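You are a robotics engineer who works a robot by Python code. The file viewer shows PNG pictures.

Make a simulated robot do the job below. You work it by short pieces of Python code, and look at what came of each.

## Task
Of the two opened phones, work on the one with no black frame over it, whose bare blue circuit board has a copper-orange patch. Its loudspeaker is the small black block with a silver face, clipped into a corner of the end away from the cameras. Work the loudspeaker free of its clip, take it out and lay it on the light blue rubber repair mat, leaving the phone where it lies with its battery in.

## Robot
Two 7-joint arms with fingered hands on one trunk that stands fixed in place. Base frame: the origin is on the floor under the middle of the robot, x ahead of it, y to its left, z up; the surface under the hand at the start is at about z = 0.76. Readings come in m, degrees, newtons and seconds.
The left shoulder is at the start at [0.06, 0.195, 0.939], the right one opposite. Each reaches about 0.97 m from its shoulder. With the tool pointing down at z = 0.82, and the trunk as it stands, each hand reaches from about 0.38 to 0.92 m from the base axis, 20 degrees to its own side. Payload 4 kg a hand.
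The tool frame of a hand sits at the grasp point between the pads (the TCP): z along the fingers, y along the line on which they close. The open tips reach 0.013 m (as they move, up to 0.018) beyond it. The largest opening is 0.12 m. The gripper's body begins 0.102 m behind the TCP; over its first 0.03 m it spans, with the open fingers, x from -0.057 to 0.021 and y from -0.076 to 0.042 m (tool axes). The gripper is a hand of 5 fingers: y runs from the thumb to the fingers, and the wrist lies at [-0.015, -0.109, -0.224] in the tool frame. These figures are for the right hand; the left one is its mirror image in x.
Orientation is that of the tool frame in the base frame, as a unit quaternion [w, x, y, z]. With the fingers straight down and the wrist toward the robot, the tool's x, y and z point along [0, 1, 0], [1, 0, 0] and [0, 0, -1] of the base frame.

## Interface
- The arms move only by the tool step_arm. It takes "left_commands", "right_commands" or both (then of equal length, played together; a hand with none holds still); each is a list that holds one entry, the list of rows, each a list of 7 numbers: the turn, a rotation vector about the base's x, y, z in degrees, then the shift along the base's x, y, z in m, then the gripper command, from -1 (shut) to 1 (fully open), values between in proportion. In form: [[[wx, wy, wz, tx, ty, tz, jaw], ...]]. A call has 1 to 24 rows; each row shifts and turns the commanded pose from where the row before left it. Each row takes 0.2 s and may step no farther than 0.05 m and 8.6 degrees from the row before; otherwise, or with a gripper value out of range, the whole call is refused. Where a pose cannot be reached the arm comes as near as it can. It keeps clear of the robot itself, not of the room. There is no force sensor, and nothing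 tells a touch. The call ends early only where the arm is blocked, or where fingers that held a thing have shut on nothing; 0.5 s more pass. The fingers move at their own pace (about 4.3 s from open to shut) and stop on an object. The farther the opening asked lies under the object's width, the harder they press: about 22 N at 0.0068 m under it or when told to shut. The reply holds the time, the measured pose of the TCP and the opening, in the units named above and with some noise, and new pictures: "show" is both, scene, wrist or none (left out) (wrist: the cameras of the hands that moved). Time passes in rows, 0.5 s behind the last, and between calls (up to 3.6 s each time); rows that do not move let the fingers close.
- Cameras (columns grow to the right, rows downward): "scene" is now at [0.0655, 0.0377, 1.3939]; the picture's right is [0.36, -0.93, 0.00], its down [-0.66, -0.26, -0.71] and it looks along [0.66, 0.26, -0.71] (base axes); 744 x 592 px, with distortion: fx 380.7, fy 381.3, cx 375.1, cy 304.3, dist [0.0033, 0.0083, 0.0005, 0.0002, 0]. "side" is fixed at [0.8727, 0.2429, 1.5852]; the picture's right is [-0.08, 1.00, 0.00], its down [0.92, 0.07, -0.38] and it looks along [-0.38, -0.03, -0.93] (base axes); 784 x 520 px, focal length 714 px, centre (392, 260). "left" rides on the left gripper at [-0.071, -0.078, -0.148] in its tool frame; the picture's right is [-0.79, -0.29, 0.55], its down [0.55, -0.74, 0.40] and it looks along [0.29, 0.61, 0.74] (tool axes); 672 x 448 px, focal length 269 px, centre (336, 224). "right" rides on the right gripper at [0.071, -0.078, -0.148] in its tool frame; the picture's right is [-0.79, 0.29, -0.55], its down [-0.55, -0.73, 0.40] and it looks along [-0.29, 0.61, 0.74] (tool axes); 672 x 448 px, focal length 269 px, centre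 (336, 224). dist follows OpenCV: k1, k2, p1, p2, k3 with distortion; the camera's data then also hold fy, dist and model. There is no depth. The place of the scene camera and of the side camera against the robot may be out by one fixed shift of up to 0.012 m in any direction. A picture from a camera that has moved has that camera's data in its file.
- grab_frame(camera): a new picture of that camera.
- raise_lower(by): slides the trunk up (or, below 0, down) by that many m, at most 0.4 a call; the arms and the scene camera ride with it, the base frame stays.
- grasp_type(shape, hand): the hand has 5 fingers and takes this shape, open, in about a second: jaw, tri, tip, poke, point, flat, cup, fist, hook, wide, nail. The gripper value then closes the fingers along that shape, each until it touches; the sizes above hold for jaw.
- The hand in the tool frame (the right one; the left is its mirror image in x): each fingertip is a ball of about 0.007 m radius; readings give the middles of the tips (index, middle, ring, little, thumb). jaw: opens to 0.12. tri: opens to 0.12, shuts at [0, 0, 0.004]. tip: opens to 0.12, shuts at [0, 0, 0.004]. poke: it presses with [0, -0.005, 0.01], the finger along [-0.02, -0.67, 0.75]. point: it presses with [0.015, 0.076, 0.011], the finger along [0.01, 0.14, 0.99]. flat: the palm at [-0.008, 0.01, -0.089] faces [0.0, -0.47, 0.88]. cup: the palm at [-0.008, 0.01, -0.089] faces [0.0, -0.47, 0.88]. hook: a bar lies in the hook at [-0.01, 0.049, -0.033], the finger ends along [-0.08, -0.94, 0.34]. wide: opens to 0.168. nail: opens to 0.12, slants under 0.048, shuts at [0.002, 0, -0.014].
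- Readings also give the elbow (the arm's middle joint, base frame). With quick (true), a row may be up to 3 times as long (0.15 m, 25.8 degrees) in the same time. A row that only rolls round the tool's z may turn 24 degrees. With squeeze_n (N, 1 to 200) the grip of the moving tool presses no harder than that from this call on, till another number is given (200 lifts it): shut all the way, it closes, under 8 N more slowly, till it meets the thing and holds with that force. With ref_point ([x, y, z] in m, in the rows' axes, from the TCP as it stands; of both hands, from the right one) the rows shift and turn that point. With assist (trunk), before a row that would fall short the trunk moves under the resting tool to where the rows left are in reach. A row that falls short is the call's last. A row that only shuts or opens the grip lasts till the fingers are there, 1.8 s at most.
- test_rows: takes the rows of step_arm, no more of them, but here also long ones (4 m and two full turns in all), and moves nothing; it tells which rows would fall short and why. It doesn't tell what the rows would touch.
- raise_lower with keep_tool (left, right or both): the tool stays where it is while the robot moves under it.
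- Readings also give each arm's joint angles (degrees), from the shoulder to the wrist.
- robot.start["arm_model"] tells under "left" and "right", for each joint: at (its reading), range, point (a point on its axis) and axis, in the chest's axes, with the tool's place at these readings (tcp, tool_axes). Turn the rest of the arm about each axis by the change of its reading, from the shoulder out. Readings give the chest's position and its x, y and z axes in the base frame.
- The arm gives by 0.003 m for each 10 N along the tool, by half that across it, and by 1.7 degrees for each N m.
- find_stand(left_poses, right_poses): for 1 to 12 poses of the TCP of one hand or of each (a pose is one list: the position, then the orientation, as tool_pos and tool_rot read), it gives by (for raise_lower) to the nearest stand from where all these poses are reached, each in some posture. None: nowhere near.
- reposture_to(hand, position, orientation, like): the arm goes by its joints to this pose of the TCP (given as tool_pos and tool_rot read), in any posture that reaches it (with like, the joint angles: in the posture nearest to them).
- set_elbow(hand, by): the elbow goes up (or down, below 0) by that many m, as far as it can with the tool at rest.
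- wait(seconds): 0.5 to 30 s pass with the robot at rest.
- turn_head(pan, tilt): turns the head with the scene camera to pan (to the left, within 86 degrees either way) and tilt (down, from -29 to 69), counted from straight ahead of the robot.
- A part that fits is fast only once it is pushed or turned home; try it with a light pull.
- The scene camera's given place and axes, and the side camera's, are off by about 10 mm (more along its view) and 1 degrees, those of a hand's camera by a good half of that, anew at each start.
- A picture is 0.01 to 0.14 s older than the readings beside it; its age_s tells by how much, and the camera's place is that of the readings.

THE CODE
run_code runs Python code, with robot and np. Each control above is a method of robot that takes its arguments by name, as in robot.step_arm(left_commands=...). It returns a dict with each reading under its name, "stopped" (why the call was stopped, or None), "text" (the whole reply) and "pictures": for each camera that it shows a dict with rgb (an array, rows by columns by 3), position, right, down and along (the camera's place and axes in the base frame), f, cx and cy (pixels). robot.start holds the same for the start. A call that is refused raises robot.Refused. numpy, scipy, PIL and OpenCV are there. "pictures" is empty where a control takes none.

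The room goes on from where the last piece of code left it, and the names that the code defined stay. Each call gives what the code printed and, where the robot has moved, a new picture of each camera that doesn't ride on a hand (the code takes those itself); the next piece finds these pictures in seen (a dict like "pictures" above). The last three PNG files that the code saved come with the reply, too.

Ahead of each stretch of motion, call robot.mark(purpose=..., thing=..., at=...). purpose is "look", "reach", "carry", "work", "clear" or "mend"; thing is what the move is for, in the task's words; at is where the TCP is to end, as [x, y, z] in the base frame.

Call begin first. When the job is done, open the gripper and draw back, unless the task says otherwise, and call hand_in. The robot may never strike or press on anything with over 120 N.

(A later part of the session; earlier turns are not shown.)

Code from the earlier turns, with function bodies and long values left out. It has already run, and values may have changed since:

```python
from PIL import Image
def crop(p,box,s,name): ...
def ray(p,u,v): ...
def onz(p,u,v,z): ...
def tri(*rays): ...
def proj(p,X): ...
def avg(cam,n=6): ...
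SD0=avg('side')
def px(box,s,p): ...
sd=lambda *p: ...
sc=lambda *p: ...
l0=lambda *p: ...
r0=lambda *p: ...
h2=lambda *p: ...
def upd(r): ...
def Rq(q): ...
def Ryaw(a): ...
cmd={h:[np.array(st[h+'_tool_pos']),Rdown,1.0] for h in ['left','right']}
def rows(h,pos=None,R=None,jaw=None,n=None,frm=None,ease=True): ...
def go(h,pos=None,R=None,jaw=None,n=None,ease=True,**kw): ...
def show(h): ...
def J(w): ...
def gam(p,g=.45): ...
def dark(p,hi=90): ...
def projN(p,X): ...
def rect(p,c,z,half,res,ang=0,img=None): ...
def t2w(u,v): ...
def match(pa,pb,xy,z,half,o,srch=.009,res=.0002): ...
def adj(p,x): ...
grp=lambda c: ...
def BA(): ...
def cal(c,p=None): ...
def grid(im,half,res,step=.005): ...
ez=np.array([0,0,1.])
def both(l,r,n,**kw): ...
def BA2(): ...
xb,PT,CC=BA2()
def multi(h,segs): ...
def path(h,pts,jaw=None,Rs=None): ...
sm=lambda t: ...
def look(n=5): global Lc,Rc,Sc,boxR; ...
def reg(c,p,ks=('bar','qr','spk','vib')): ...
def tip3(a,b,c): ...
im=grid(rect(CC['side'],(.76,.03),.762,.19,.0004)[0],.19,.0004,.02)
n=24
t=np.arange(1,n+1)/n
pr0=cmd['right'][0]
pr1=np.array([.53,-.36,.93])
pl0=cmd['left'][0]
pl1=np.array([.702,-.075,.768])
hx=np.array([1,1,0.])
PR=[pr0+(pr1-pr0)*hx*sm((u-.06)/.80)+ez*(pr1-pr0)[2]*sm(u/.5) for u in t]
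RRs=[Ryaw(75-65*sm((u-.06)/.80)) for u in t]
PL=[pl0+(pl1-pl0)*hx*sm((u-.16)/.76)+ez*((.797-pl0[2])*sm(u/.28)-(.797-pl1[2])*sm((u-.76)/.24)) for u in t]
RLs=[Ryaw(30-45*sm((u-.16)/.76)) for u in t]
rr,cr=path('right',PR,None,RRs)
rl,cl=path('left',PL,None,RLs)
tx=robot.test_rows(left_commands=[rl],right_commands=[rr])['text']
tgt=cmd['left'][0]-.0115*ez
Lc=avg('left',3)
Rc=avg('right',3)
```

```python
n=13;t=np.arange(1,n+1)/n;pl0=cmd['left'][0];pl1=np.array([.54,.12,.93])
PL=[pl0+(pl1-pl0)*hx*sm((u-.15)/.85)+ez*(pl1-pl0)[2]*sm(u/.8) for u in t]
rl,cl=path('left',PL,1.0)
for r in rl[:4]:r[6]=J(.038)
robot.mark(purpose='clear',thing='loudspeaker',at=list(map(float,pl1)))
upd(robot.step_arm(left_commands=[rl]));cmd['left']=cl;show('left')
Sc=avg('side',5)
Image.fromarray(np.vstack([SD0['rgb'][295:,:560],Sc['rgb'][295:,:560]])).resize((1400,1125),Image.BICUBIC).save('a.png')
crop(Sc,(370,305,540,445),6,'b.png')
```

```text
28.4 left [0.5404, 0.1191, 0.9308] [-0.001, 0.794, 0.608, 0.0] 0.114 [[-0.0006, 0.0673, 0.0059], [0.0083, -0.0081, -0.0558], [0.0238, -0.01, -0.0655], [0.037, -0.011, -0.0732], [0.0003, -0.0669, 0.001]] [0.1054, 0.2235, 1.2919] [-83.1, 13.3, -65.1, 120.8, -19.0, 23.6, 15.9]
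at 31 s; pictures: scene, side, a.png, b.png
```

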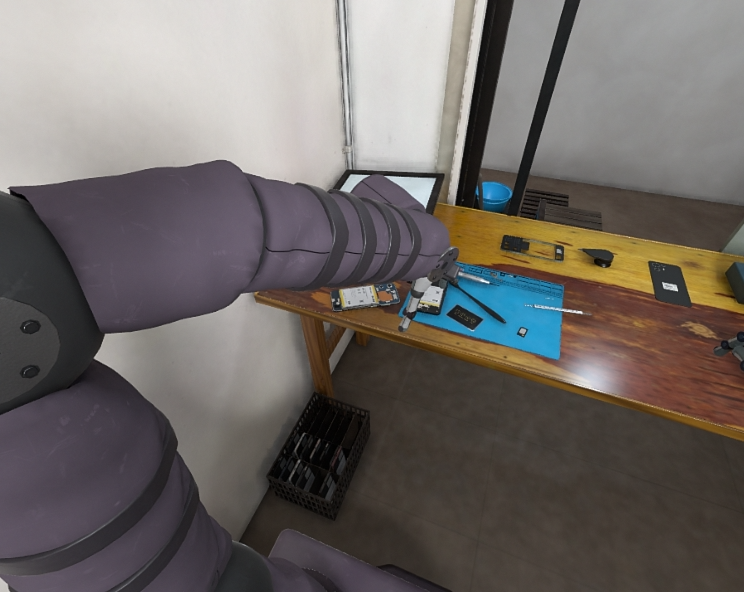

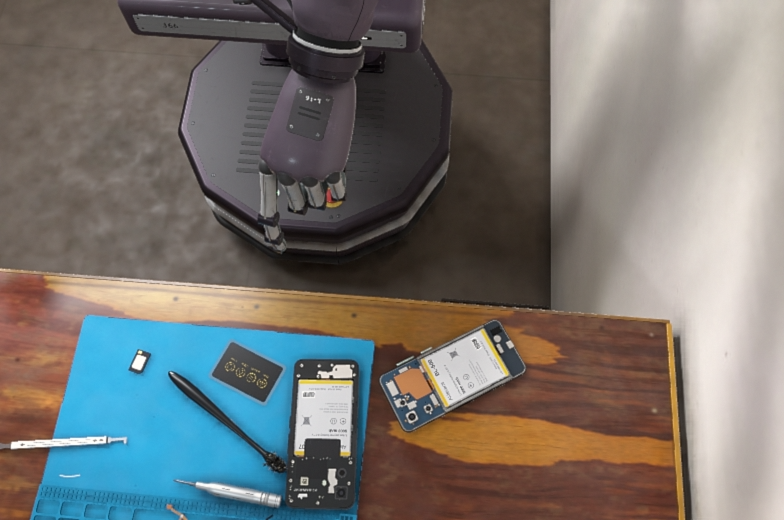

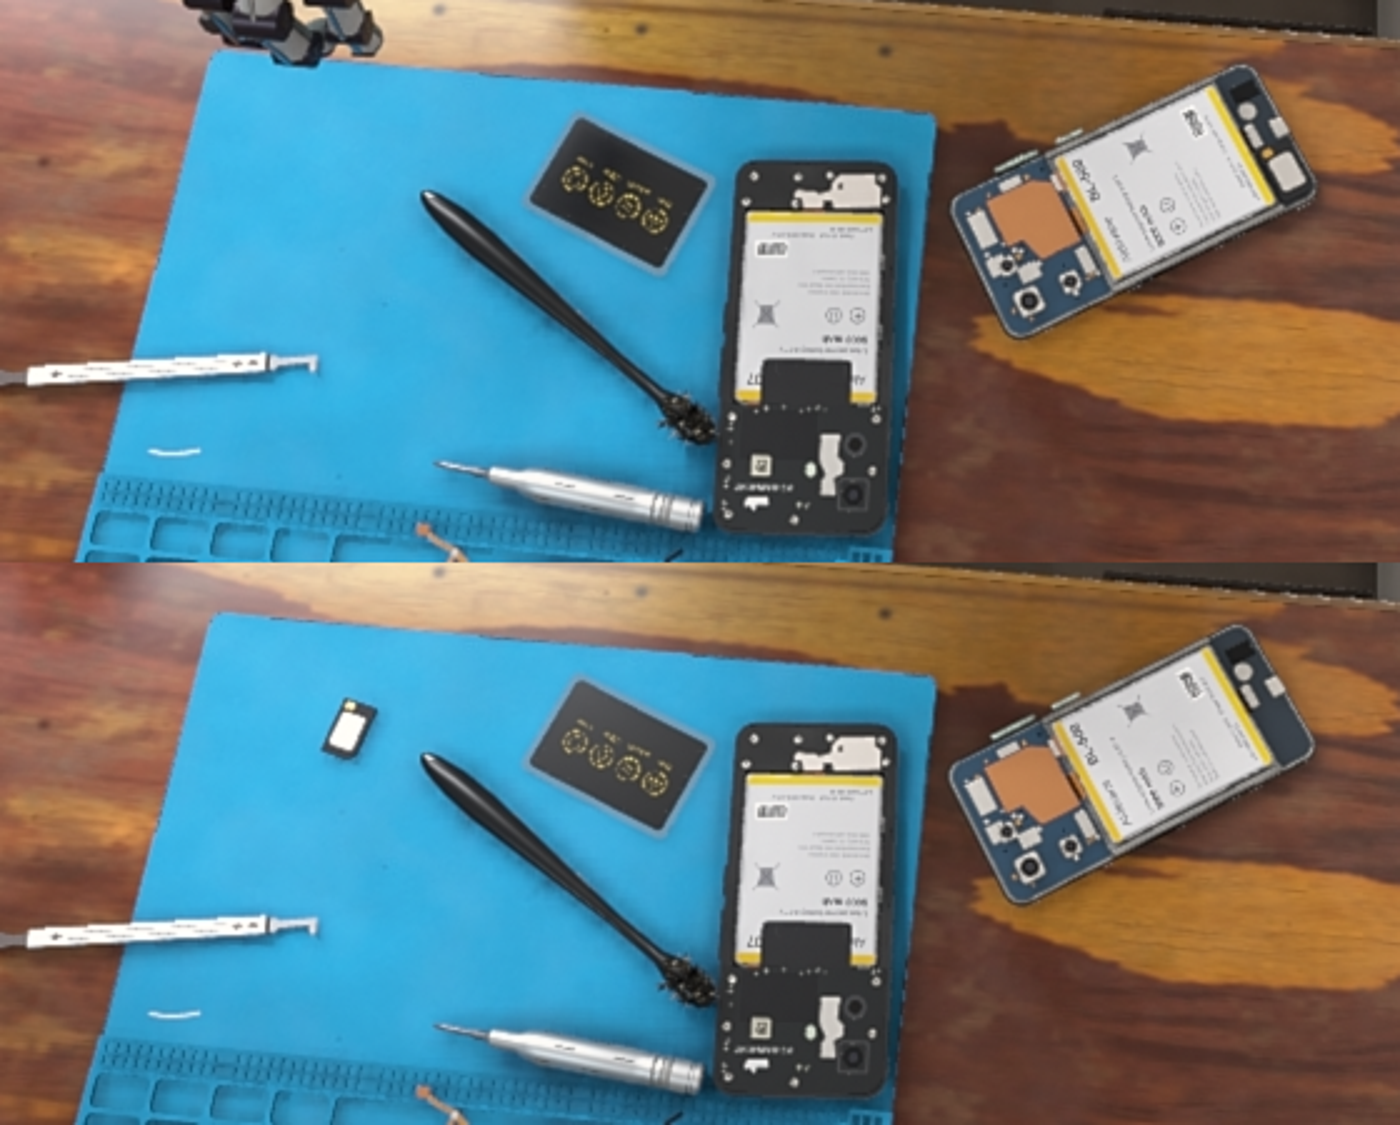

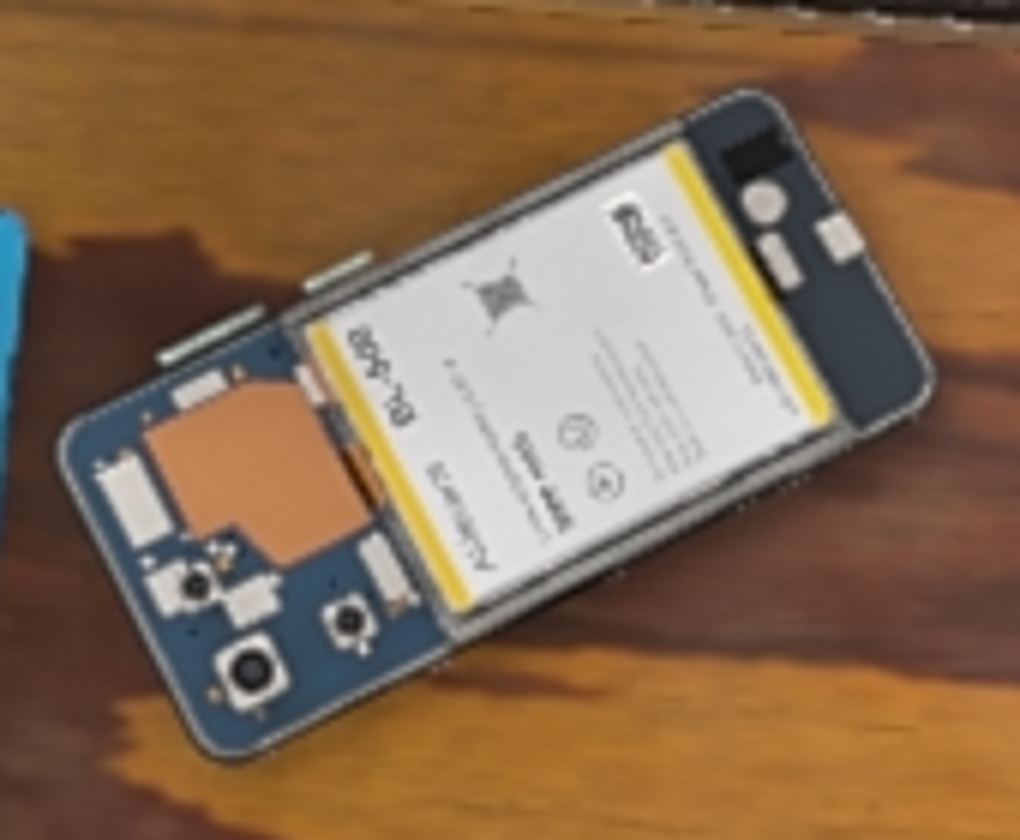

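Request:
hand_in()

```text
Handed in.
```

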